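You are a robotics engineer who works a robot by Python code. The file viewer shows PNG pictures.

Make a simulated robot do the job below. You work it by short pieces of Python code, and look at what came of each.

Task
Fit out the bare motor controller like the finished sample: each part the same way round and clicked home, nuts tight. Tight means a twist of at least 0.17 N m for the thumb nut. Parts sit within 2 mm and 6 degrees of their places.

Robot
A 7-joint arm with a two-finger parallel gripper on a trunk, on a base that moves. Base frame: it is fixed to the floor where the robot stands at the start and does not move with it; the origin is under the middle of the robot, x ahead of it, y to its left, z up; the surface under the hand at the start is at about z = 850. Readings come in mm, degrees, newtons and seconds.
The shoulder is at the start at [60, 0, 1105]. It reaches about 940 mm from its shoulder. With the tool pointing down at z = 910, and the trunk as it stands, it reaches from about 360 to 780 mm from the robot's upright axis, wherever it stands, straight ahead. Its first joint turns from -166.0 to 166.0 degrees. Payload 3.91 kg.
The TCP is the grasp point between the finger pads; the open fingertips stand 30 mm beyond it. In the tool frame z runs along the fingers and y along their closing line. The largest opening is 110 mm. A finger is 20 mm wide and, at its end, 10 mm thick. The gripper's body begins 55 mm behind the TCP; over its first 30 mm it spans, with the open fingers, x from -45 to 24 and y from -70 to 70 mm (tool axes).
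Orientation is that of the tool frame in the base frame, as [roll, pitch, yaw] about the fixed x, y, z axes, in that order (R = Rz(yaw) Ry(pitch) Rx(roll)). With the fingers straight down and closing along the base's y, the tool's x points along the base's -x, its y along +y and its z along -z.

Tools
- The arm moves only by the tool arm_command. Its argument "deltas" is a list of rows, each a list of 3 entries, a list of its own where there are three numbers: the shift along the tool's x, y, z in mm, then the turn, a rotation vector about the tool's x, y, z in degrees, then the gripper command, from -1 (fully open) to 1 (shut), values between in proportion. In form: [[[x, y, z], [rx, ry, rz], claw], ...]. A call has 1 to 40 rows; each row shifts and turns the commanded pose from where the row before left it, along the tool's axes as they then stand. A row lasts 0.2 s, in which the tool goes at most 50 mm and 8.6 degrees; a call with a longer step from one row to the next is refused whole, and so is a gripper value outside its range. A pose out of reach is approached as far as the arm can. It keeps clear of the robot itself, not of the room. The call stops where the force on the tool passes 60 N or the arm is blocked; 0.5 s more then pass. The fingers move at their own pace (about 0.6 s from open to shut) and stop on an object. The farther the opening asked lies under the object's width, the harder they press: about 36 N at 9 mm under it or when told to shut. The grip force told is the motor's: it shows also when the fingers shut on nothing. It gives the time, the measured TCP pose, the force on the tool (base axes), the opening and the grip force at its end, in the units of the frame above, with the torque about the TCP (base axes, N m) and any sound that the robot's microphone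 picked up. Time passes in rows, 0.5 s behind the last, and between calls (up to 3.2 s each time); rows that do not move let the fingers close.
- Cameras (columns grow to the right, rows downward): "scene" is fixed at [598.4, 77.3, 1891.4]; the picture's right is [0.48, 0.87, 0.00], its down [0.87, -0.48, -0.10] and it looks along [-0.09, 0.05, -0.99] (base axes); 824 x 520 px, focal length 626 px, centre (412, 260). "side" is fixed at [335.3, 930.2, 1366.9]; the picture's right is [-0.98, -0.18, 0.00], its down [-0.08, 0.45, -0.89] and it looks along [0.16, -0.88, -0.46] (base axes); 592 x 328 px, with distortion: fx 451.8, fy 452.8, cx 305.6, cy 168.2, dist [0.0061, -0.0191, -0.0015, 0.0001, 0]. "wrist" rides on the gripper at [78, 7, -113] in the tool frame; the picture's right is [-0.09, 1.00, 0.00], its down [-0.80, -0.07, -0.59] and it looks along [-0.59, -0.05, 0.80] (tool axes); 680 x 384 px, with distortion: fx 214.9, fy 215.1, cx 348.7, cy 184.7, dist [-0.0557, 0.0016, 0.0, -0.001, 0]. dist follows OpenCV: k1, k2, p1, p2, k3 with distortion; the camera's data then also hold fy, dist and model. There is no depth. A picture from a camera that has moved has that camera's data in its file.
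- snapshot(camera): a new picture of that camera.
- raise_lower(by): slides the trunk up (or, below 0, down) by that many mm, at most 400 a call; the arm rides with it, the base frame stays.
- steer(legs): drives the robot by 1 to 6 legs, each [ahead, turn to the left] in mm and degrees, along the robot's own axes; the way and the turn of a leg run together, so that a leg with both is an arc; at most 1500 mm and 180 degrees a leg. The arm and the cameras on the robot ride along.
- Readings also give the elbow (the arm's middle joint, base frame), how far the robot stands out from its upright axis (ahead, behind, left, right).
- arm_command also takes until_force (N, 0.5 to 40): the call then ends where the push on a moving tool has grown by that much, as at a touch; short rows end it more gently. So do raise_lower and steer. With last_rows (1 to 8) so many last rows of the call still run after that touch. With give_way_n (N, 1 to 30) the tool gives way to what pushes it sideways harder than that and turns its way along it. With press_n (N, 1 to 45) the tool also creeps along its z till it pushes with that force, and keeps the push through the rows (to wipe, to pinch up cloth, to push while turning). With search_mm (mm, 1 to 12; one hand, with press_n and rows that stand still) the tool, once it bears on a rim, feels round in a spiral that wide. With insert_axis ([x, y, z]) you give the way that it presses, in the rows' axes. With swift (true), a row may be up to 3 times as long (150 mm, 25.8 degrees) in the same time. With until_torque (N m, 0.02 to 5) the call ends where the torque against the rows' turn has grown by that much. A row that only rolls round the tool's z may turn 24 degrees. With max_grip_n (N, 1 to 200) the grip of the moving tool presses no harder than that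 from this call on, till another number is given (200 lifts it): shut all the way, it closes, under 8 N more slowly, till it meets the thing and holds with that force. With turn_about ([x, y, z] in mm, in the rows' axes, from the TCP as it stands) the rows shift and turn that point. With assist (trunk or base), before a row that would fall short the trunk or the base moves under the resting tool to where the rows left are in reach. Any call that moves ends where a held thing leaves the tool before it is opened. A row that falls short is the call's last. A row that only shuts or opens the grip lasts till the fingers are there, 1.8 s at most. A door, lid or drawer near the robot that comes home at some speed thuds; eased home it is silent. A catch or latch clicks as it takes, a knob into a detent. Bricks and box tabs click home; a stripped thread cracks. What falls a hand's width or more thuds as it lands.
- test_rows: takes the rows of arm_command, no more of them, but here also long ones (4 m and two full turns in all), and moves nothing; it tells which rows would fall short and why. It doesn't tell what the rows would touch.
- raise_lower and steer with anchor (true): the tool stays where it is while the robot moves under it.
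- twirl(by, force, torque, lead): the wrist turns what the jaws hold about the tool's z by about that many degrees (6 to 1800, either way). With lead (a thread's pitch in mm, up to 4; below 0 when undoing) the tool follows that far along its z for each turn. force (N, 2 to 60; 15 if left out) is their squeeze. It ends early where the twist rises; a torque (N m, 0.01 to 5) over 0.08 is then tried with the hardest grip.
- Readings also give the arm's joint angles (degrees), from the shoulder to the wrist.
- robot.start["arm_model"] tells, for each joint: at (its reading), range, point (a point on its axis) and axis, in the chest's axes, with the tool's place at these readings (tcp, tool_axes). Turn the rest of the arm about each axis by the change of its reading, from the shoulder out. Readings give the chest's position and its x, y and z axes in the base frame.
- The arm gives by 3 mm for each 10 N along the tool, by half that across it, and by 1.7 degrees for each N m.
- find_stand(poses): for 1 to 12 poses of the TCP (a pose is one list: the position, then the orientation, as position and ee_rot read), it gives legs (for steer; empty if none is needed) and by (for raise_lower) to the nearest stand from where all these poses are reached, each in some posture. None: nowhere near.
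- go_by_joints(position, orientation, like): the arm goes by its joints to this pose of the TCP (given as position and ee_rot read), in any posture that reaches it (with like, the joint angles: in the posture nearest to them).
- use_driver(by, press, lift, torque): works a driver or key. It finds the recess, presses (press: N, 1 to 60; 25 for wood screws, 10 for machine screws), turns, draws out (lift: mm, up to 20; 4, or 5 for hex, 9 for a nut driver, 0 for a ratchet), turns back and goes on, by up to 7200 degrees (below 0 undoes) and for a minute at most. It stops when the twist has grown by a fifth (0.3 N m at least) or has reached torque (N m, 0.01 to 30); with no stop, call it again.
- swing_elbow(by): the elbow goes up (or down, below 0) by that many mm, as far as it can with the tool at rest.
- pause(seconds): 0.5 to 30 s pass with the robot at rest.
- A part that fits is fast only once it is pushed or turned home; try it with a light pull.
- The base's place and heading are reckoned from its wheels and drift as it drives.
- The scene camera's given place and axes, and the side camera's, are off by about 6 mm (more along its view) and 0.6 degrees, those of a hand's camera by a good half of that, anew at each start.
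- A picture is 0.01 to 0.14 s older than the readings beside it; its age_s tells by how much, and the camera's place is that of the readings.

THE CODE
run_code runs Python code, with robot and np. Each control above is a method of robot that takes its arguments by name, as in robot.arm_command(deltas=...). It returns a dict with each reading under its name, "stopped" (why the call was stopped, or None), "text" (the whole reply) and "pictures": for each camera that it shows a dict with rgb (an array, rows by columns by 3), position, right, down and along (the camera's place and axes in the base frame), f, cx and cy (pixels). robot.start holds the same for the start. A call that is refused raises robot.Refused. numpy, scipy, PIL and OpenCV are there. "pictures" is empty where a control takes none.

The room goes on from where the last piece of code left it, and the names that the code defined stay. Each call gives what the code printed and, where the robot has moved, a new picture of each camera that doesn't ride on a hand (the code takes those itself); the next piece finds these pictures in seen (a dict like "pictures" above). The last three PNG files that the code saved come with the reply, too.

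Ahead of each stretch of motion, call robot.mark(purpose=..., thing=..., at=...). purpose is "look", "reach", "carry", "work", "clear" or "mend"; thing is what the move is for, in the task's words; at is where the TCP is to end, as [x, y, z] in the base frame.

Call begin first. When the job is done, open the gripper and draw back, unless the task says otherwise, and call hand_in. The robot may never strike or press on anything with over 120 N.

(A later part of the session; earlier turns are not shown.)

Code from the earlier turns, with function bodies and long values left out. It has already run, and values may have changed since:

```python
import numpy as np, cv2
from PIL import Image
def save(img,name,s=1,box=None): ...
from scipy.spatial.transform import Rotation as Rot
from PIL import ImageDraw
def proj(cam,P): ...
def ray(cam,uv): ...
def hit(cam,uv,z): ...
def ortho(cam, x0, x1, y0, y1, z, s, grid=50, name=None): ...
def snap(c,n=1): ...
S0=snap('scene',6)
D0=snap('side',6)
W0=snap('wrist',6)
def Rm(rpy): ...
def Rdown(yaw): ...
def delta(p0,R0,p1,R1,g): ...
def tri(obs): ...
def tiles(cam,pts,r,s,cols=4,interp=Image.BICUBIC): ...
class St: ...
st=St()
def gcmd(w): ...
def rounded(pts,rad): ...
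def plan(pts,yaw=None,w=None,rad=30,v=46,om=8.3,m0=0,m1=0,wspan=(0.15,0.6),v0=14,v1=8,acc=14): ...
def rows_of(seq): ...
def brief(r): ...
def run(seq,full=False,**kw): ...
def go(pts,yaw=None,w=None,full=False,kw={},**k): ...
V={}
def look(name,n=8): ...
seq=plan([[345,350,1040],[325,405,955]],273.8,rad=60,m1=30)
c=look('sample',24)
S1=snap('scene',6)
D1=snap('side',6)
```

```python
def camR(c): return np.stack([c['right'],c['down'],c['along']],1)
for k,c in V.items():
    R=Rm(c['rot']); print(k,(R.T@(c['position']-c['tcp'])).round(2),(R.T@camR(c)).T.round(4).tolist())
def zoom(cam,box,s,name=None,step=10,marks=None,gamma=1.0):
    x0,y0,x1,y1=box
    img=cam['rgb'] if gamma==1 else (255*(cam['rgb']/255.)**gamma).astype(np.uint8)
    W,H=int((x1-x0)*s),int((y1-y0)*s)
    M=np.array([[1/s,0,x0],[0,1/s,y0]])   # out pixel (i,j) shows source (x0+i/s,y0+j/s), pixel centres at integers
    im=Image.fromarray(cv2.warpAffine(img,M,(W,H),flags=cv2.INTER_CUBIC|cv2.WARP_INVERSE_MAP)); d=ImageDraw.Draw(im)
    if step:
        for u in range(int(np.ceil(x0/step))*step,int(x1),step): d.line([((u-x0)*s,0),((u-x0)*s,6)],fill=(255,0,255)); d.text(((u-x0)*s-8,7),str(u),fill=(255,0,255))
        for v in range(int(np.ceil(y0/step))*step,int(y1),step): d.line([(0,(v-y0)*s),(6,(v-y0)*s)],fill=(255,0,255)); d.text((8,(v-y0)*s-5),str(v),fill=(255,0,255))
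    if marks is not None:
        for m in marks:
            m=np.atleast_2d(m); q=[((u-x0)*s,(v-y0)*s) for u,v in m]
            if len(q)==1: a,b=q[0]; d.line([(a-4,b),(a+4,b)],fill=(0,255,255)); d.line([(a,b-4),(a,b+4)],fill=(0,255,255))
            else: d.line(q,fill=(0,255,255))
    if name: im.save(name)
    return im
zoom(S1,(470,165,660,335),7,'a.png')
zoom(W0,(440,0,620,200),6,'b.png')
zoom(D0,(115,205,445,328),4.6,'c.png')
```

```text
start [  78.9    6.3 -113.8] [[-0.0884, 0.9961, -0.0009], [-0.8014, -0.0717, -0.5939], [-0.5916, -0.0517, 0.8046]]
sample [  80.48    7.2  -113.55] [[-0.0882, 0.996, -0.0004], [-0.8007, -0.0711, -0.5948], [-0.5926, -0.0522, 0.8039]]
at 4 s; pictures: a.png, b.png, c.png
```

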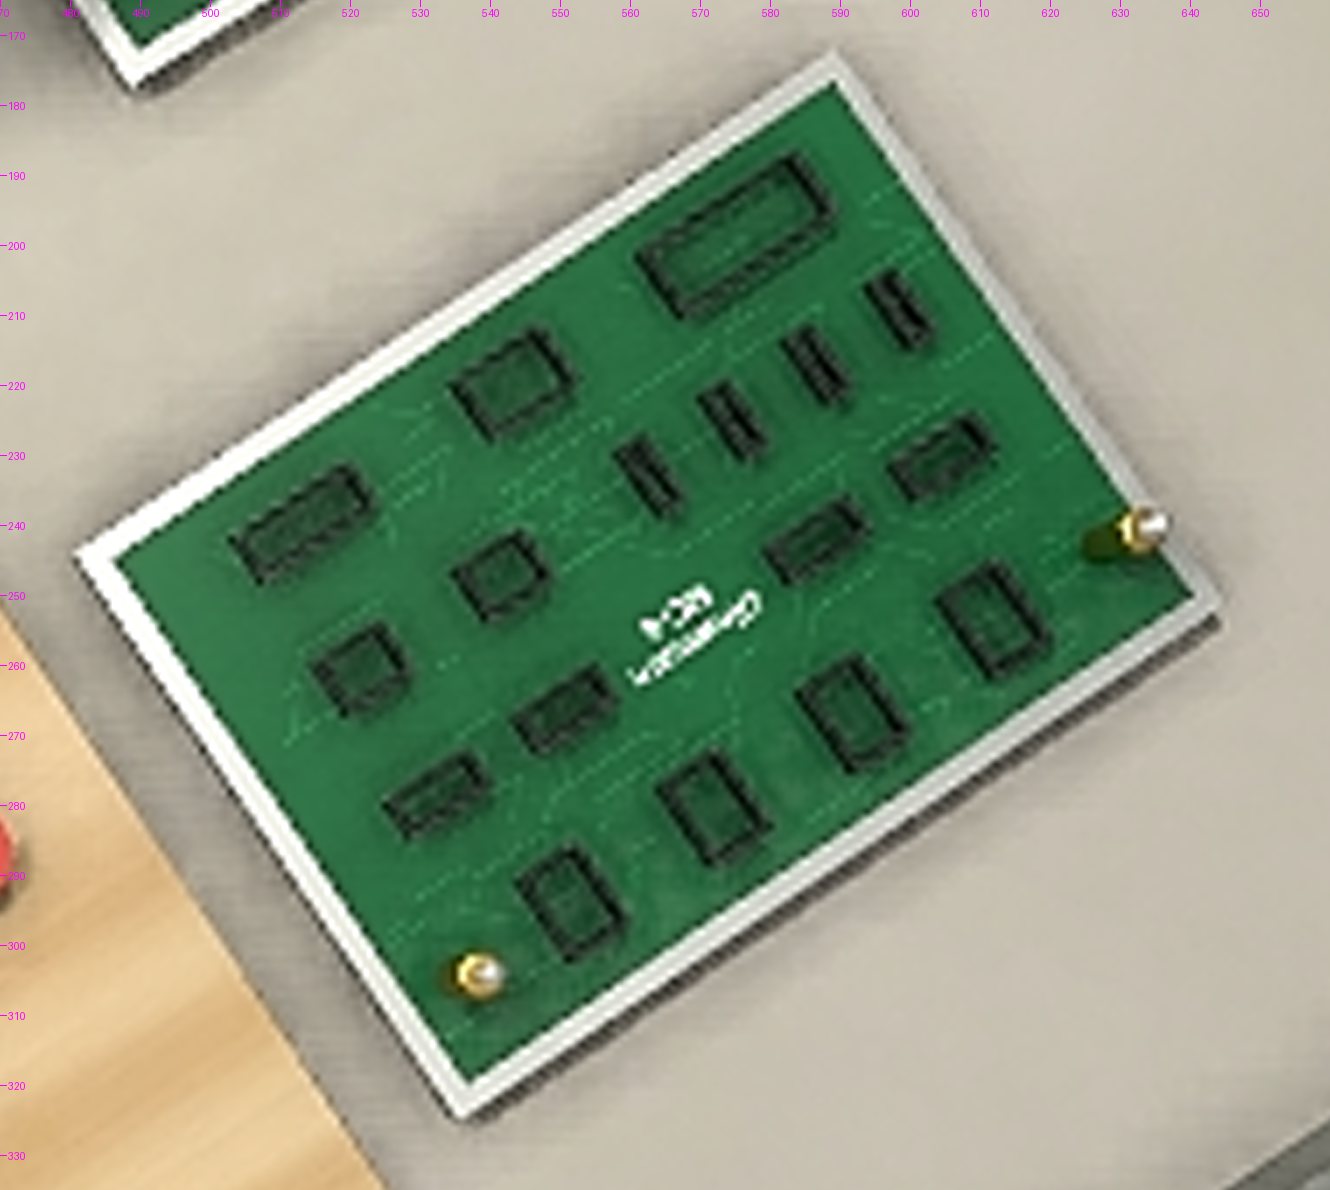

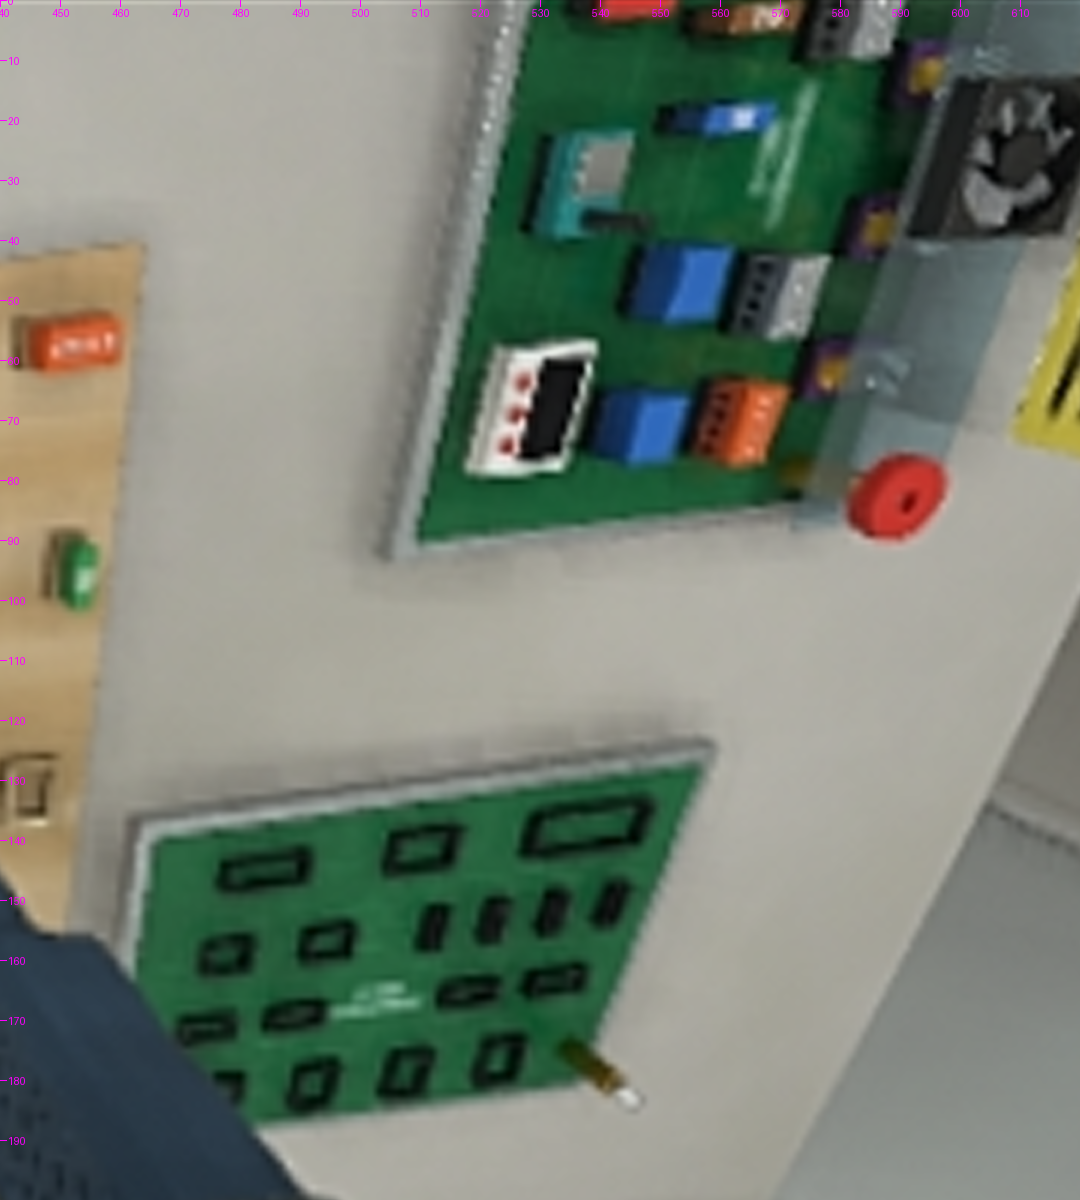

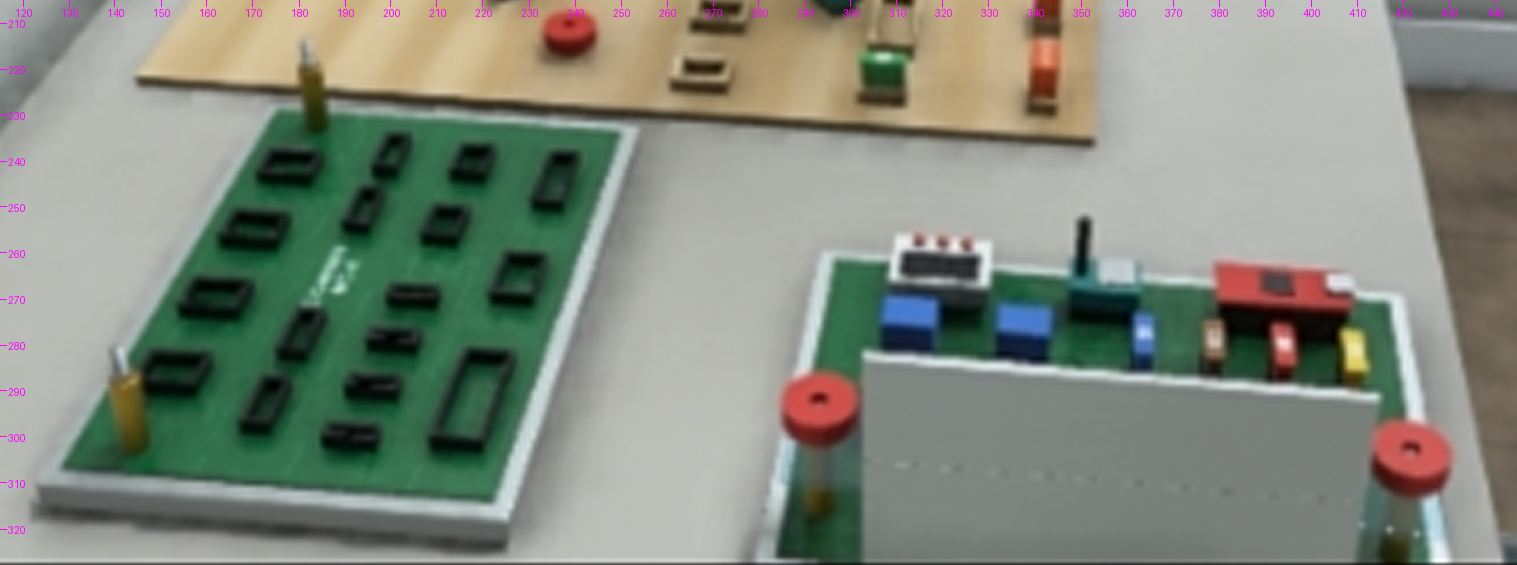

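```python
r=robot.pause(seconds=0.5); print(r['text'])
c=snap('wrist',1); print(c['position'],c['right'],c['down'],c['along'])
c2=V['sample']; print(c2['position'],c2['right'],c2['down'],c2['along'])
am=robot.start['arm_model']
def fk(q,chest):
    T=np.eye(4)
    for i in range(7):
        R=Rot.from_rotvec(np.array(am['axis'][i])*np.radians(q[i]-am['at'][i])).as_matrix(); p=np.array(am['point'][i])
        A=np.eye(4);A[:3,:3]=R;A[:3,3]=p-R@p; T=T@A
    return (T[:3,:3]@np.array(am['tcp'])+T[:3,3]+chest), Rot.from_matrix(T[:3,:3]@np.array(am['tool_axes']).T).as_euler('xyz',degrees=True)
print(fk(r['joint angles'],np.array(r['chest position'])))
```

```text
clock: 4.0
position: [325.2, 404.1, 953.8]
ee_rot: [-179.9, -0.4, -86.3]
force: [0.5, -0.8, -0.3]
mean force: [0.15, -0.08, 0.13]
moment: [-0.01, 0.0, 0.01]
gripper_width: 109.8
finger_force: 0.1
joint angles: [-33.2, 35.7, 30.7, 108.8, -26.3, 42.8, -14.9]
elbow: [256.7, 152.0, 1394.9]
trunk travel left (down, up): [-550.0, 60.0]
robot x, y, heading: [-2.5, 1.6, -0.3]
stands out: [395.0, 250.0, 459.0, 258.0]
chest position: [0.5, 0.9, 1105.1]
chest axes: [[1.0, 0.0, 0.0], [0.0, 1.0, -0.0002], [0.0, 0.0002, 1.0]]
[ 322.6  326.  1068.2] [-0.9997  0.0238 -0.0024] [0.0178 0.8066 0.591 ] [ 0.016   0.5907 -0.8068]
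[ 322.9  325.5 1067.5] [-0.9997  0.022  -0.002 ] [0.0166 0.8077 0.5893] [ 0.0146  0.5892 -0.8079]
(array([324.77497846, 405.28205804, 954.93048766]), array([-179.96158887,   -0.27141185,  -86.16343527]))
at 4 s; pictures: scene, side
```

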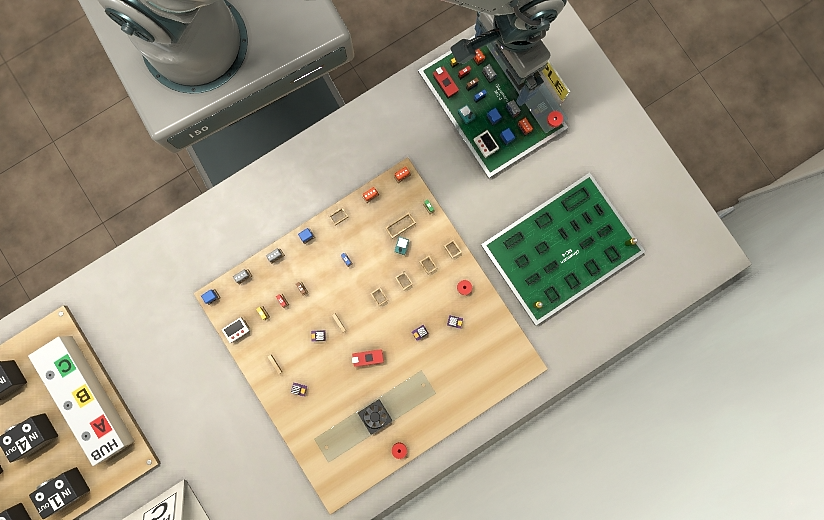

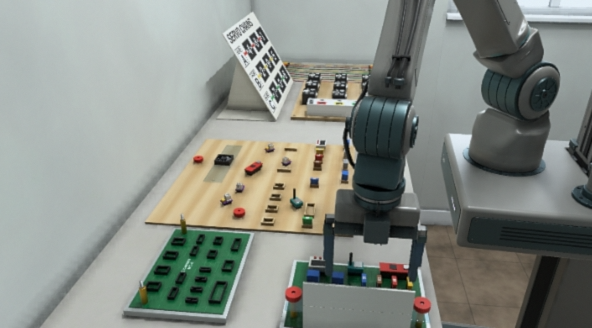

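```python
from scipy.optimize import least_squares
M0p=np.array([78.6,6.7,-113.6])
M0R=Rot.from_matrix(np.mean([Rm(c['rot']).T@camR(c) for c in V.values()],0)).as_matrix()
def mkcam(base,p,R):
    c=dict(base); c['position']=p; c['right'],c['down'],c['along']=R[:,0],R[:,1],R[:,2]; return c
def rv(v): return Rot.from_rotvec(np.radians(v)).as_matrix()
def fixedcam(base,x): return mkcam(base,base['position']+x[:3],rv(x[3:])@camR(base))
def toolpose(c):
    # mean of the TCP reading and the pose implied by the camera's reading
    R1=Rm(c['rot']); R2=camR(c)@M0R.T; R=Rot.from_matrix([R1,R2]).mean().as_matrix()
    return (c['tcp']+c['position']-R@M0p)/2,R
def wcam(c,m,d=np.zeros(6)):
    p,R=toolpose(c); p=p+d[:3]; R=rv(d[3:])@R
    return mkcam(c,p+R@(M0p+m[:3]),R@rv(m[3:])@M0R)
def toolcam(m,base=None): return mkcam(base or W0,M0p+m[:3],rv(m[3:])@M0R)
OBS={
'bFL':{'S':(589.1,176.6),'start':(557.2,127.7),'D':(223.0,314.3),'sample':(172.6,176.6)},
'bFR':{'S':(486.1,245.3),'start':(465.8,140.2),'D':(250.7,233.5)},
'bBR':{'S':(536.9,320.0),'D':(175.2,229.3)},
'bBL':{'S':(640.7,250.3),'start':(536.3,180.8),'D':(128.0,307.2)},
'sF+':{'S':(490.2,171.2),'start':(509.5,90.5),'D':(296.1,261.5),'sample':(191.4,33.4)},
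'sF-':{'S':(423.4,70.4),'D':(417.2,270.7),'sample':(448.1,4.5)},
'post+':{'S':(634.6,239.7),'start':(544.7,183.0),'D':(140.4,280.9),'sample':(53.2,198.7)},
'post-':{'S':(539.7,303.9),'D':(181.5,214.1)},
'tN+':{'S':(407.4,156.8),'start':(464.5,40.5),'D':(352.8,235.0)},
'tF+':{'S':(547.1,368.5),'D':(144.3,221.5)},
'tN-':{'S':(193.4,293.1),'start':(242.1,79.1),'D':(354.1,145.8)},
'tF-':{'S':(331.1,513.9),'D':(206.3,139)},
'nutS+':{'S':(554.9,118.3),'start':(591.5,83.3),'D':(293.0,291.7)},
'btn':{'S':(482.1,145.3),'start':(525.8,69),'sample':(231.8,39.2),'D':(320,257.5)},
'f15':{'S':(480.4,94.0),'start':(563.7,19.7),'sample':(336.0,91.3),'D':(363.7,277.3)},
'ant':{'S':(470.2,112.8),'start':(547.3,37),'sample':(295.4,45.1),'D':(350.9,253)},
'chip':{'S':(446.3,82.3),'sample':(395.6,35.0),'D':(392.6,266.5)},
}
FING=[((10,-54.9,30),(273.4,151.2)),((-10,-54.9,30),(279.6,171.2)),((10,54.9,30),(420.7,139.2)),((-10,54.9,30),(418.7,160.7))]
def BA(OBS,views,fw=1.0):
    names=list(OBS); nv=len(views)
    def cams(x):
        C={'S':fixedcam(S0,x[:6]),'D':fixedcam(D0,x[6:12])}
        for i,v in enumerate(views): C[v]=wcam(V[v],x[12:18],x[18+6*i:24+6*i])
        return C
    x0=np.zeros(18+6*nv); C=cams(x0)
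    P0=np.concatenate([tri([(C[k],uv) for k,uv in OBS[n].items()])[0] for n in names])
    sig=np.r_[[6,6,10,.6,.6,.6],[6,10,6,.6,.6,.6],[3.5,3.5,3.5,.35,.35,.35],[.4,.4,.4,.08,.08,.08]*nv]
    def f(z):
        x=z[:len(x0)];P=z[len(x0):].reshape(-1,3);C=cams(x); r=[x/sig]
        for n,p in zip(names,P):
            for k,uv in OBS[n].items(): r.append((proj(C[k],p)-uv)/0.5)
        tc=toolcam(x[12:18])
        for p,uv in FING: r.append((proj(tc,p)-uv)/0.7*fw)
        return np.concatenate(r)
    s=least_squares(f,np.r_[x0,P0],loss='soft_l1'); x=s.x[:len(x0)]; P=dict(zip(names,s.x[len(x0):].reshape(-1,3))); C=cams(x)
    return x,P,C
x,P,C=BA(OBS,['start','sample'])
np.set_printoptions(suppress=True,precision=2,linewidth=160)
print(x.reshape(-1,6))
for n in P: print(n,P[n],{k:(proj(C[k],P[n])-uv).round(1).tolist() for k,uv in OBS[n].items()})
MT=x[12:18].copy(); print([(proj(toolcam(MT),p)-uv) for p,uv in FING])
SC=C['S']; SC['rgb']=S1['rgb']; DC=C['D']
print(np.linalg.norm(P['bFL']-P['bFR']),np.linalg.norm(P['bFL']-P['bBL']),np.linalg.norm(P['sF+']-P['sF-']))
for a,b in(('bFR','bFL'),('bBR','bBL'),('tN-','tN+'),('tF-','tF+')): d=P[b]-P[a]; print(a,np.degrees(np.arctan2(-d[0],d[1])))
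```

```text
[[ 1.56  0.74 -6.81  0.37 -0.47 -0.  ]
 [-6.66  4.55  2.35  0.2   0.08 -0.21]
 [ 1.06  1.4  -0.72 -0.04 -0.13  0.01]
 [-0.02  0.02  0.03 -0.01  0.    0.02]
 [ 0.03 -0.03 -0.03  0.01  0.01 -0.03]]
bFL [538.09 460.83 860.72] {'S': [-0.4, -0.0], 'start': [-0.2, -0.3], 'D': [-0.5, -0.1], 'sample': [0.1, 0.3]}
bFR [555.16 253.46 860.13] {'S': [-0.3, -0.1], 'start': [0.1, -0.2], 'D': [-0.7, -0.0]}
bBR [702.08 265.56 860.17] {'S': [-0.1, -0.1], 'D': [-0.1, -0.0]}
bBL [685.86 472.88 861.38] {'S': [-0.1, -0.2], 'start': [-0.1, -0.3], 'D': [-0.4, -0.1]}
sF+ [451.61 320.2  860.28] {'S': [-0.3, 0.8], 'start': [0.1, -0.2], 'D': [0.4, 0.1], 'sample': [-0.1, 0.2]}
sF- [244.6  307.5  859.84] {'S': [-0.5, 0.1], 'D': [-0.1, -0.1], 'sample': [0.0, 0.2]}
post+ [664.1  457.79 903.09] {'S': [0.6, 0.1], 'start': [0.7, 0.7], 'D': [0.6, 0.2], 'sample': [-0.1, -0.6]}
post- [678.66 274.29 903.45] {'S': [0.2, 0.1], 'D': [0.3, 0.0]}
tN+ [361.12 213.5  852.59] {'S': [0.2, 0.1], 'start': [-0.1, -0.1], 'D': [0.2, -0.1]}
tF+ [779.25 242.05 853.42] {'S': [0.1, 0.1], 'D': [0.2, 0.0]}
tN- [ 390.69 -205.43  850.01] {'S': [0.1, -0.0], 'start': [-0.2, 0.2], 'D': [0.3, 0.1]}
tF- [ 809.34 -174.12  852.09] {'S': [-0.2, -0.1], 'D': [-0.7, -0.0]}
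nutS+ [432.27 444.53 907.23] {'S': [0.1, -0.2], 'start': [-0.2, 0.2], 'D': [0.1, -0.0]}
btn [409.49 326.37 879.53] {'S': [-0.1, 0.1], 'start': [0.3, -0.0], 'sample': [-0.0, -0.1], 'D': [0.0, 0.2]}
f15 [333.16 366.35 882.32] {'S': [0.0, -0.0], 'start': [-0.1, 0.1], 'sample': [0.1, 0.1], 'D': [0.0, -0.1]}
ant [357.54 331.68 900.35] {'S': [0.4, -0.0], 'start': [0.2, 0.1], 'sample': [0.1, -0.2], 'D': [-0.1, 0.1]}
chip [287.32 327.72 878.93] {'S': [0.1, -0.2], 'sample': [-0.1, -0.1], 'D': [0.1, 0.1]}
[array([-0.24, -0.81]), array([0.8 , 1.33]), array([ 0.19, -0.87]), array([-0.51,  1.31])]
208.07153174282843 148.26002729481385 207.40061517913531
bFR 4.70686935275492
bBR 4.474650994442252
tN- 4.036479074461574
tF- 4.134466777716562
at 4 s; pictures: none, as the robot has not moved
```

```python
def Rz(a): a=np.radians(a); return np.array([[np.cos(a),-np.sin(a),0],[np.sin(a),np.cos(a),0],[0,0,1.]])
# primitives in an object's own frame: ('b',name,(x0,x1),(y0,y1),(z0,z1)) or ('c',name,(x,y),r,(z0,z1))
def B(n,lx,ly,z0,z1,x=0,y=0): return ('b',n,(x-lx/2,x+lx/2),(y-ly/2,y+ly/2),(z0,z1))
def Cy(n,r,z0,z1,x=0,y=0): return ('c',n,(x,y),r,(z0,z1))
def frame(n,lx,ly,t,z0,z1,x=0,y=0):
    return [B(n,lx,t,z0,z1,x,y+ly/2-t/2),B(n,lx,t,z0,z1,x,y-ly/2+t/2),B(n,t,ly-2*t,z0,z1,x+lx/2-t/2,y),B(n,t,ly-2*t,z0,z1,x-lx/2+t/2,y)]
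def cast(objs,o,D,ids):
    best=np.full(len(D),1e9,np.float32); idm=np.zeros(len(D),np.int32)
    def gid(k): return ids.setdefault(k,len(ids)+1)
    for prims,p,R in objs:
        oo=(R.T@(o-p)).astype(np.float32); d=D@R.astype(np.float32); d[np.abs(d)<1e-7]=1e-7; inv=1/d
        for pr in prims:
            if pr[0]=='b':
                tn=[];tf=[]
                for k in range(3):
                    a=(pr[2+k][0]-oo[k])*inv[:,k]; b=(pr[2+k][1]-oo[k])*inv[:,k]; tn.append(np.minimum(a,b)); tf.append(np.maximum(a,b))
                t=np.maximum(np.maximum(tn[0],tn[1]),tn[2]); ok=(t<np.minimum(np.minimum(tf[0],tf[1]),tf[2]))&(t>0)&(t<best)
                g=np.array([gid((pr[1],'x')),gid((pr[1],'y')),gid((pr[1],'z'))])
                ix=np.nonzero(ok)[0]; best[ix]=t[ix]; idm[ix]=np.where(t[ix]==tn[2][ix],g[2],np.where(t[ix]==tn[0][ix],g[0],g[1]))
            else:
                ox,oy=oo[0]-pr[2][0],oo[1]-pr[2][1]; a=d[:,0]**2+d[:,1]**2; b=ox*d[:,0]+oy*d[:,1]; cc=ox*ox+oy*oy-pr[3]**2
                disc=b*b-a*cc; sq=np.sqrt(np.maximum(disc,0)); t0=(-b-sq)/a; t1=(-b+sq)/a
                za=(pr[4][0]-oo[2])*inv[:,2]; zb=(pr[4][1]-oo[2])*inv[:,2]; zn=np.minimum(za,zb); zf=np.maximum(za,zb)
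                t=np.maximum(t0,zn); ok=(disc>0)&(t<np.minimum(t1,zf))&(t>0)&(t<best)
                g0,g1=gid((pr[1],'s')),gid((pr[1],'z'))
                ix=np.nonzero(ok)[0]; best[ix]=t[ix]; idm[ix]=np.where(t[ix]==zn[ix],g1,g0)
    return idm
def corners(prims,p,R):
    out=[]
    for pr in prims:
        if pr[0]=='b': out+=[(a,b,c) for a in pr[2] for b in pr[3] for c in pr[4]]
        else: out+=[(pr[2][0]+pr[3]*np.cos(t),pr[2][1]+pr[3]*np.sin(t),c) for t in np.arange(12)*np.pi/6 for c in pr[4]]
    return np.array(out)@R.T+p
def wires(cam,objs):
    L=[]
    for prims,p,R in objs:
        for pr in prims:
            if pr[0]=='b':
                (a,b),(c,d),(e,f)=pr[2:]
                loops=[[(a,c,z),(b,c,z),(b,d,z),(a,d,z),(a,c,z)] for z in (e,f)]
            else: loops=[[(pr[2][0]+pr[3]*np.cos(t),pr[2][1]+pr[3]*np.sin(t),z) for t in np.linspace(0,2*np.pi,25)] for z in pr[4]]
            L+=[proj(cam,np.array(l)@R.T+p) for l in loops]
    return L
class ROI:
    def __init__(s,cam,pts,pad=4,ss=3,mask=None,blur=0.6):
        uv=proj(cam,pts); H,W=cam['rgb'].shape[:2]
        s.x0,s.y0=np.maximum(np.floor(uv.min(0)-pad).astype(int),0); s.x1,s.y1=np.minimum(np.ceil(uv.max(0)+pad).astype(int)+1,[W,H])
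        s.ok=s.x1-s.x0>4 and s.y1-s.y0>4
        if not s.ok: return
        s.h,s.w=s.y1-s.y0,s.x1-s.x0; s.ss=ss; s.blur=blur
        u=s.x0-.5+(np.arange(s.w*ss)+.5)/ss; v=s.y0-.5+(np.arange(s.h*ss)+.5)/ss
        U,Vv=np.meshgrid(u,v); rs=np.random.RandomState(1); U=U+(rs.rand(*U.shape)-.5)/ss; Vv=Vv+(rs.rand(*U.shape)-.5)/ss
        s.D=(ray(cam,np.stack([U,Vv],-1)).reshape(-1,3)@np.linalg.inv(camR(cam)).T).astype(np.float32)
        s.img=cam['rgb'][s.y0:s.y1,s.x0:s.x1].astype(np.float32)
        m=np.zeros((s.h,s.w),np.uint8); cv2.fillConvexPoly(m,cv2.convexHull(np.round(uv-[s.x0,s.y0]).astype(np.int32)),1)
        m=cv2.dilate(m,cv2.getStructuringElement(cv2.MORPH_ELLIPSE,(2*pad+1,2*pad+1)))>0
        if mask is not None: m&=mask[s.y0:s.y1,s.x0:s.x1]
        s.m=m; s.ok=m.sum()>30; s.ids={}
        yy,xx=np.mgrid[:s.h,:s.w]; s.gx=(xx/s.w-.5)[m]; s.gy=(yy/s.h-.5)[m]
        s.pix=(np.arange(s.h*ss)[:,None]//ss*s.w+np.arange(s.w*ss)[None]//ss).ravel(); s.wt=np.ones(m.sum())
    def res(s,cam,objs,show=False):
        idm=cast(objs,np.asarray(cam['position']),s.D@camR(cam).T.astype(np.float32),s.ids); K=len(s.ids)+1
        cov=np.bincount(s.pix*K+idm,minlength=s.h*s.w*K).reshape(s.h,s.w,K).astype(np.float32)/s.ss**2
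        use=cov.sum((0,1))>0; use[0]=True; cov=np.ascontiguousarray(cov[:,:,use])
        cov=cv2.GaussianBlur(cov,(5,5),s.blur).reshape(s.h,s.w,-1)[s.m]
        A=np.c_[cov,cov[:,0]*s.gx,cov[:,0]*s.gy].astype(np.float64); Y=s.img[s.m].astype(np.float64); Aw=A*s.wt[:,None]**2
        co=np.linalg.solve(A.T@Aw+0.03*np.eye(A.shape[1]),Aw.T@(Y-Y.mean(0))); F=A@co+Y.mean(0)
        s.last=np.linalg.norm(F-Y,axis=1)
        if show: o=s.img*0.5; o[s.m]=F; return o
        return ((F-Y)*s.wt[:,None]).ravel()
def gn(fun,x0,step,sig,rois,iters=8,noise=25.,rob=25.,verbose=False,prior=None):
    # fun(x, cache) -> list of residual vectors, one for each roi
    x=np.array(x0,float); step=np.array(step,float); sig=np.array(sig,float); xp=np.array(x0 if prior is None else prior,float)
    for it in range(iters):
        fun(x)
        for R_ in rois: R_.wt=1/np.sqrt(1+(R_.last/(rob*(3 if it<2 else 1.5)))**2)
        r=np.concatenate(fun(x)); J=np.zeros((len(r),len(x)))
        for j in range(len(x)):
            e=np.zeros(len(x)); e[j]=step[j]; J[:,j]=(np.concatenate(fun(x+e))-np.concatenate(fun(x-e)))/(2*step[j])
        H=J.T@J/noise**2+np.diag(1/sig**2); g=J.T@r/noise**2+(x-xp)/sig**2; dx=-np.linalg.solve(H,g)
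        cost=lambda z:(np.concatenate(fun(z))**2).sum()/noise**2+(((z-xp)/sig)**2).sum()
        al=min((1,2,0.5),key=lambda a:cost(x+a*dx)); x=x+al*dx
        if verbose: print(it,al,x.round(2))
        if np.all(np.abs(al*dx)<0.12*step) and it>=2: break
    fun(x)
    return x,np.sqrt(np.diag(np.linalg.inv(H))),float(np.sqrt(np.mean(np.concatenate([R_.last for R_ in rois])**2)/3))
def showfit(items,name,s=8):
    ims=[]
    for R_,cam,objs in items:
        a=R_.img; b=R_.res(cam,objs,show=True); k=max(2,min(s,int(300/max(R_.w,R_.h))))
        ims.append(cv2.resize(np.clip(np.vstack([a,b]),0,255).astype(np.uint8),None,fx=k,fy=k,interpolation=cv2.INTER_CUBIC))
    rows=[[]];wd=0
    for im in ims:
        if wd+im.shape[1]>1500: rows.append([]);wd=0
        rows[-1].append(im);wd+=im.shape[1]+4
    out=Image.new('RGB',(1500,sum(max(i.shape[0] for i in r)+4 for r in rows)));y=0
    for r in rows:
        x_=0
        for im in r: out.paste(Image.fromarray(im),(x_,y)); x_+=im.shape[1]+4
        y+=max(i.shape[0] for i in r)+4
    out.save(name)
CS=C['sample']; CW=C['start']; DC['rgb']=D0['rgb']
# top corners of the sample's parts, in the close picture
def px(X,Y): return (180+(X+.5)/5.5-.5,(Y+.5)/5.5-.5)
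tops={'disp':([(160,205),(410,168),(452,374),(228,403)],878.5),'radio':([(627,170),(818,150),(832,302),(655,322)],875.5),'mcu':([(1021,117),(1386,89),(1371,266),(1028,297)],877),
'rel1':([(258,517),(374,502),(402,605),(290,615)],883.5),'rel2':([(513,489),(633,474),(649,580),(532,590)],883.5),'f15':([(830,432),(878,428),(890,573),(843,577)],882.3),'f20':([(1324,391),(1374,388),(1362,534),(1316,538)],882.3),
'tg':([(961,680),(1097,672),(1098,742),(967,750)],883),'to':([(1179,665),(1323,655),(1317,728),(1180,736)],883)}
for k,(q,z) in tops.items():
    Q=hit(CS,np.array([px(*a) for a in q]),z); print(k,Q.mean(0),np.linalg.norm(Q-np.roll(Q,1,0),axis=1))
S0c=dict(SC); S0c['rgb']=S0['rgb']
ortho(S0c,235,460,300,470,883,5,grid=25,name='a.png'); ortho(CS,235,460,300,470,883,5,grid=25,name='b.png')
```

```text
disp [409.16 335.42 878.5 ] [25.52 36.04 25.45 34.65]
radio [349.37 331.72 875.5 ] [18.66 26.09 18.3  25.64]
mcu [285.06 327.69 877.  ] [21.26 48.02 20.68 48.15]
rel1 [414.99 371.47 883.5 ] [14.96 18.54 15.46 18.47]
rel2 [375.38 369.1  883.5 ] [14.88 18.24 15.4  18.46]
f15 [333.2  366.36 882.3 ] [20.77  6.97 20.71  7.28]
f20 [261.65 361.78 882.3 ] [20.58  7.17 20.4   7.  ]
tg [307.08 399.07 883.  ] [12.12 21.9  12.03 21.85]
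to [271.34 397.09 883.  ] [12.19 23.09 12.43 22.78]
at 4 s; pictures: a.png, b.png
```

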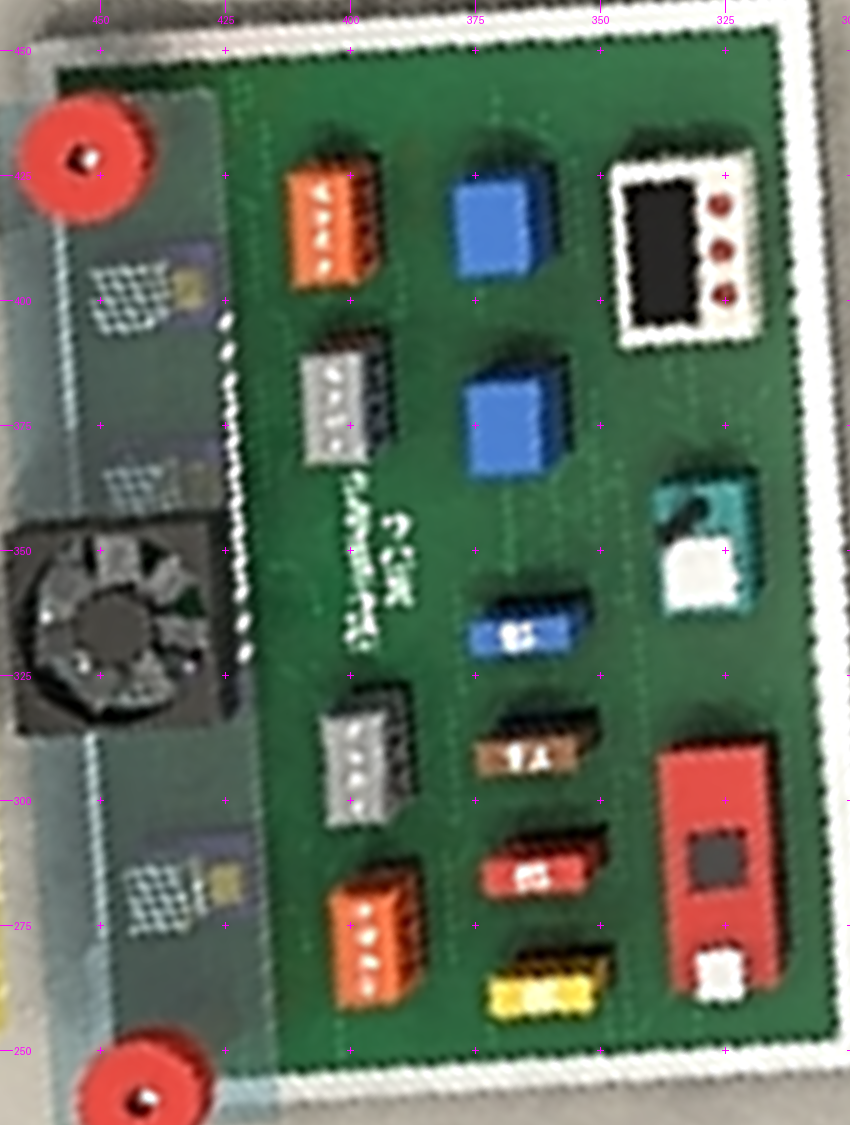

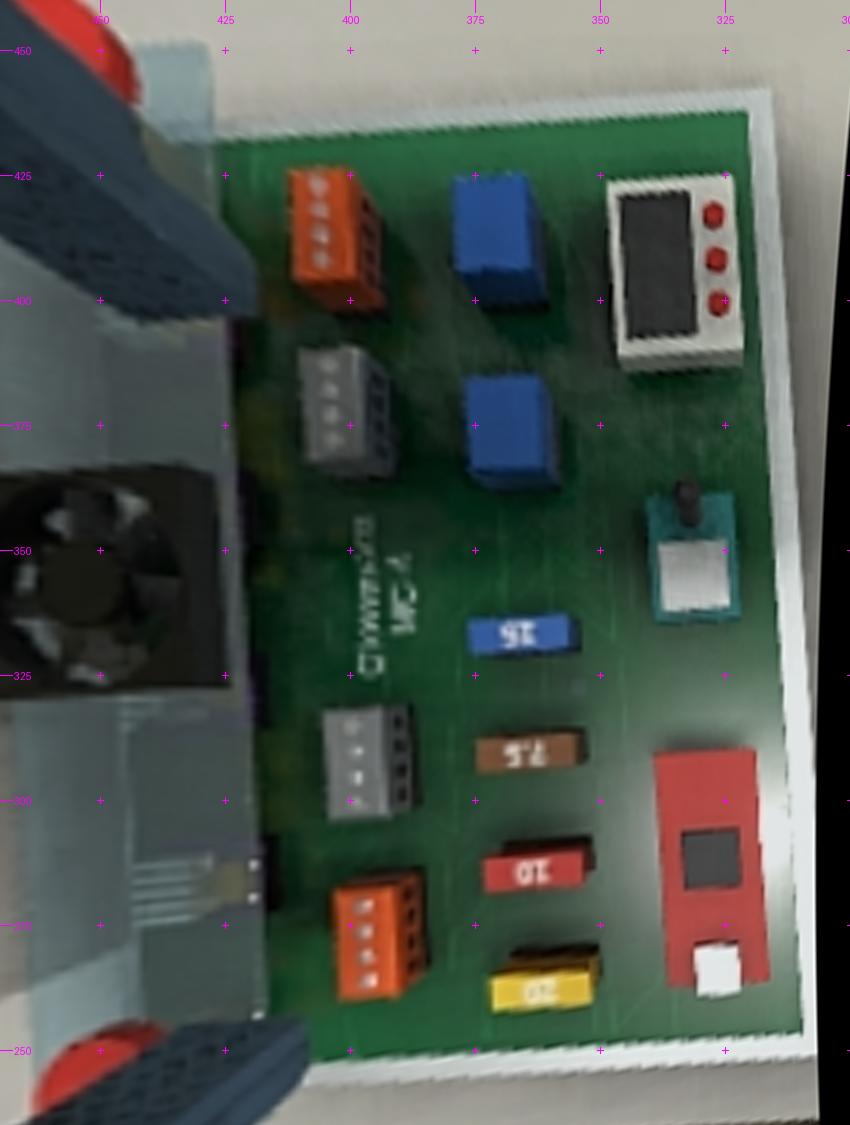

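```python
import time
bp=(P['bFL']+P['bFR']+P['bBL']+P['bBR'])/4; byaw=4.6; print(bp)
def sp(X,Y): return (470+X/7,165+Y/7)
ini={'disp':(304,524,14,34),'radio':(514,385,18,26),'mcu':(736,236,21,48),'rel1':(361,670,16,19),'rel2':(502,576,16,19),'f15':(648,477,19,7),'f75':(732,420,19,7),'f10':(815,365,19,7),'f20':(899,309,19,7),
'to1':(438,794,12,23),'tg1':(565,709,12,23),'tg2':(816,541,12,23),'to2':(942,457,12,23),'d1':(572,903,23,17),'d2':(713,808,23,17),'d3':(853,714,23,17),'d4':(994,620,23,17)}
SOCK={}
t=time.time(); items=[]
for k,(X,Y,lx,ly) in ini.items():
    q=Rz(byaw).T@(hit(SC,np.array(sp(X,Y)),bp[2]+4)-bp)
    mk=lambda x:[(frame('s',x[2],x[3],x[5],0,x[4],x[0],x[1]),bp,Rz(byaw))]
    x0=[q[0],q[1],lx,ly,7.5,2.0]; pts=corners(*mk(x0)[0])
    cams=[SC,CS,DC]; rr=[(ROI(c,pts,pad=3),c) for c in cams]; rr=[(a,c) for a,c in rr if a.ok and (c is not CS or (a.x0>0 and a.y0>0))]
    x,sd,e=gn(lambda x:[a.res(c,mk(x)) for a,c in rr],x0,[.4,.4,.6,.6,.5,.3],[3,3,3,3,2,.5],[a for a,c in rr],noise=12)
    SOCK[k]=x; print(k,x,len(rr),round(e,1)); 
    if k in('radio','f10','tg2','d4'): items+=[(a,c,mk(x)) for a,c in rr]
print(time.time()-t); showfit(items,'a.png')
for n in('post+','post-','bFL','bBR'): print(n,Rz(byaw).T@(P[n]-bp))
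```

```text
[620.3  363.18 860.6 ]
disp [-56.27 -61.88  12.73  32.56   7.25   3.75] 2 10.6
radio [-56.19  -1.74  16.3   25.09   6.99   2.68] 3 9.1
mcu [-56.02  62.03  18.54  44.63   7.2    2.16] 3 8.8
rel1 [-20.52 -69.85  14.34  18.79   6.72   2.17] 3 9.3
rel2 [-20.21 -29.88  14.58  18.8    6.66   2.35] 3 9.7
f15 [-20.39  12.18  18.33   7.17   7.33   2.22] 3 8.0
f75 [-20.52  36.17  18.11   7.04   7.4    1.96] 3 8.9
f10 [-20.17  60.1   18.02   7.05   7.27   1.76] 3 8.9
f20 [-20.1   84.01  18.47   7.02   7.61   1.54] 3 7.8
to1 [ 13.79 -72.39   9.99  22.39   7.77   2.26] 2 10.7
tg1 [ 13.8  -35.9   10.65  23.01   6.71   2.5 ] 3 11.7
tg2 [13.86 36.1  10.26 22.84  6.75  2.48] 3 9.6
to2 [13.95 71.94 10.47 23.02  6.87  2.65] 3 9.4
d1 [ 51.98 -60.32  21.7   15.61   8.2    1.49] 2 12.9
d2 [ 51.95 -20.18  21.83  16.04   8.28   1.89] 2 12.8
d3 [51.6  20.05 21.71 18.32  7.55  3.87] 3 15.1
d4 [51.81 59.53 22.01 18.4   7.42  4.1 ] 3 16.4
7.335002422332764
post+ [51.25 90.78 42.49]
post- [ 51.05 -93.29  42.85]
bFL [-74.11 103.92   0.12]
bBR [  73.69 -103.87   -0.43]
at 4 s; pictures: a.png
```

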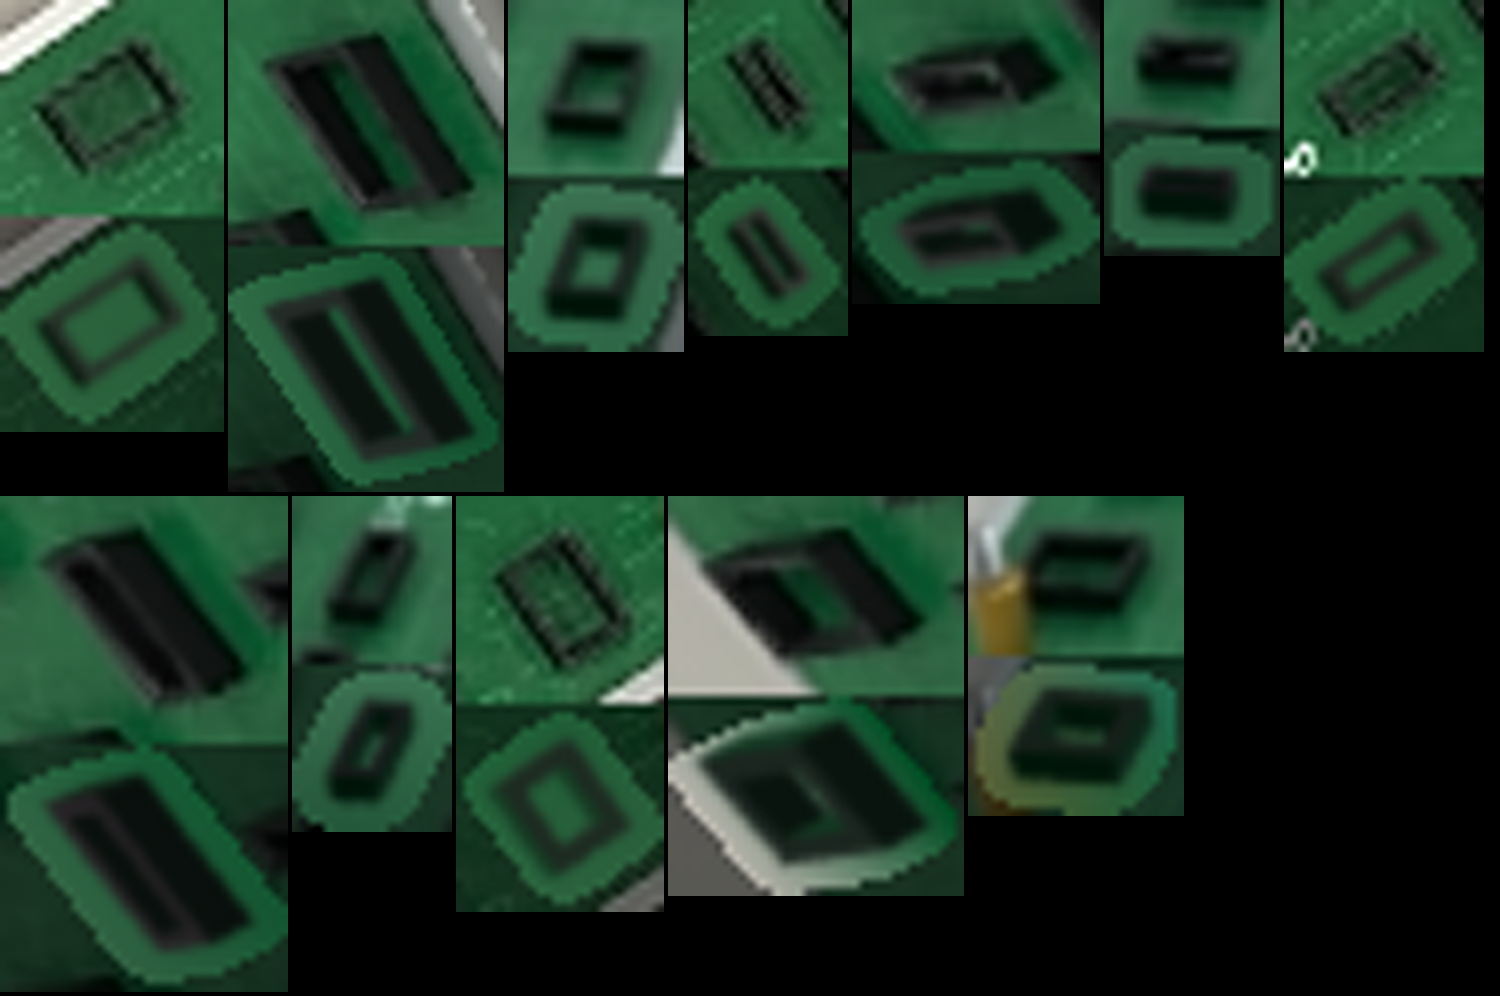

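```python
SK={'disp':(-56,-62,12.5,32.5),'radio':(-56,-2,16.5,24.5),'mcu':(-56,62,18.5,44.5),'rel1':(-20,-70,14.5,18.5),'rel2':(-20,-30,14.5,18.5),'f15':(-20,12,18.3,7),'f75':(-20,36,18.3,7),'f10':(-20,60,18.3,7),'f20':(-20,84,18.3,7),
'to1':(14,-72,10.3,22.8),'tg1':(14,-36,10.3,22.8),'tg2':(14,36,10.3,22.8),'to2':(14,72,10.3,22.8),'d1':(52,-60,21.8,15.8),'d2':(52,-20,21.8,15.8),'d3':(52,20,21.8,15.8),'d4':(52,60,21.8,15.8)}
# part frames: x toward the board's back, y along the board's +y, z=0 at the foot
MOD={'term':[B('body',12,22.5,7,22.5),B('plug',6,18.5,0,7)],'rel':[B('body',15.3,18.6,7,23),B('plug',10,14,0,7)],'fuse':[B('body',20.5,7,7,22),B('plug',14,3,0,7)]}
def tp(X,Y): return np.array([180+(X+.5)/3.5-.5,140+(Y+.5)/3.5-.5])
TR={'oA':((779,117),'term'),'oB':((666,188),'term'),'gA':((329,403),'term'),'gB':((213,476),'term'),'rA':((438,332),'rel'),'rB':((100,547),'rel'),
'f15':((580,417),'fuse'),'f75':((423,516),'fuse'),'f10':((352,560),'fuse'),'f20':((285,603),'fuse')}
TP={}
for k,(uv,m) in TR.items():
    q=hit(SC,tp(*uv),875); TP[k]=np.array([q[0],q[1],852.6,4.1]); print(k,q,Rz(4.1).T@(q-P['tN+']))
for k,uv,z in (('disp',(193,663),870),('radio',(777,371),867),('mcu',(657,763),869),('dA',(963,636),862),('dB',(841,675),862),('dC',(484,685),862),('dD',(417,873),862),('nutA',(996,516),862),('nutB',(768,1088),862),('fan',(682,969),866),('hole+',(852,857),855),('hole-',(514,1075),855)):
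    q=hit(SC,tp(*uv),z); TP[k]=np.array([q[0],q[1],852.6,0]); print(k,q)
ortho(SC,355,830,-210,250,868,2.8,name='a.png')
```

```text
oA [385.67 189.68 875.  ] [ 22.78 -25.52  22.41]
oB [389.75 127.13 875.  ] [ 22.38 -88.2   22.41]
gA [403.1  -57.42 875.  ] [  22.49 -273.23   22.41]
gB [ 407.21 -119.8   875.  ] [  22.14 -335.74   22.41]
rA [398.21   2.14 875.  ] [  21.88 -213.47   22.41]
rB [ 411.14 -180.09  875.  ] [  21.75 -396.16   22.41]
f15 [464.88  40.85 875.  ] [  91.15 -179.63   22.41]
f75 [470.22 -44.03 875.  ] [  90.4  -264.68   22.41]
f10 [472.3  -81.98 875.  ] [  89.76 -302.67   22.41]
f20 [ 474.85 -117.94  875.  ] [  89.74 -338.72   22.41]
disp [ 478.12 -168.48  870.  ]
radio [489.32 131.3  867.  ]
mcu [621.24  -4.32 869.  ]
dA [639.07 147.24 862.  ]
dB [627.31  88.94 862.  ]
dC [551.24 -57.7  862.  ]
dD [ 611.84 -124.96  862.  ]
nutA [597.95 188.09 862.  ]
nutB [774.39 -30.84 862.  ]
fan [708.35 -39.08 866.  ]
hole+ [703.13  52.79 855.  ]
hole- [ 713.92 -130.37  855.  ]
at 4 s; pictures: a.png
```

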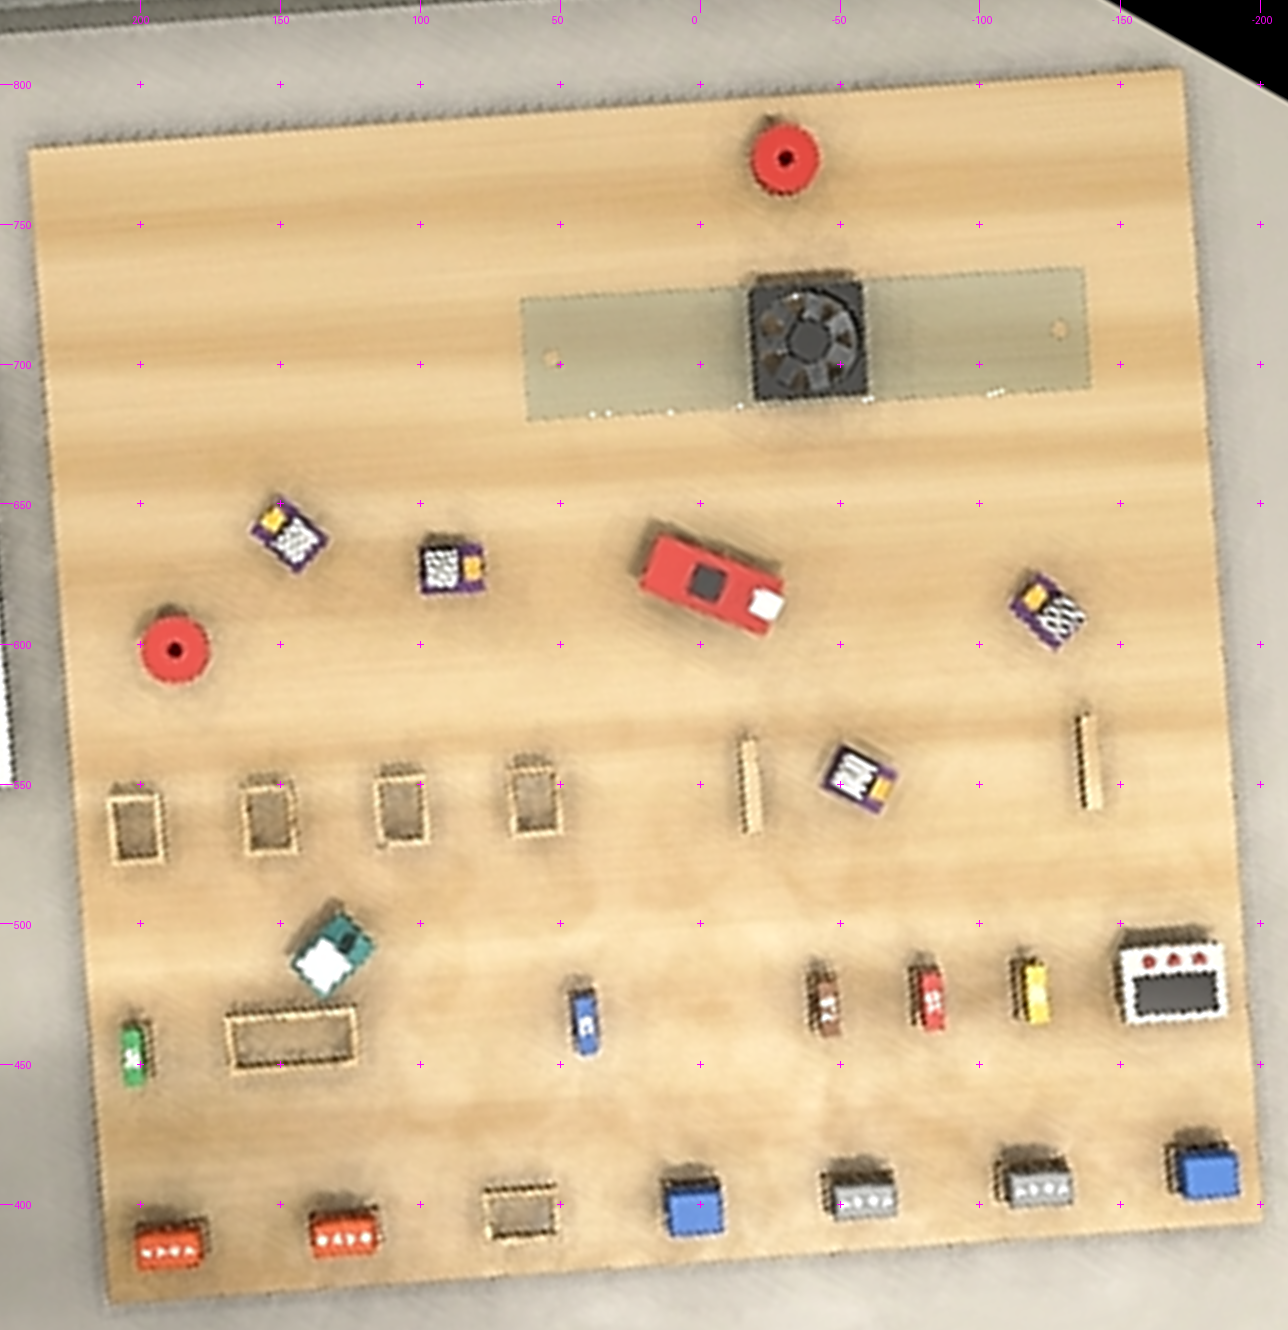

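```python
robot.mark(purpose='reach',thing='orange terminal block',at=[385.7,189.7,895])
go([[352,265,960],[372,198,928]],274.1,28,rad=40)
c=look('oA_h',12)
zoom(c,(230,0,470,220),6,'a.png')
```

```text
t=6.1 pos=[372.3, 196.1, 926.9] rot=[-180.0, 0.1, -85.9] F=[-0.2, 0.1, -0.1] M=[0.01, 0.0, 0.0] w=28.3 gf=0.1 stopped=None
   > joints allow a turn about the tool's z of: [300.0, -170.0]
at 6 s; pictures: scene, side, a.png
```

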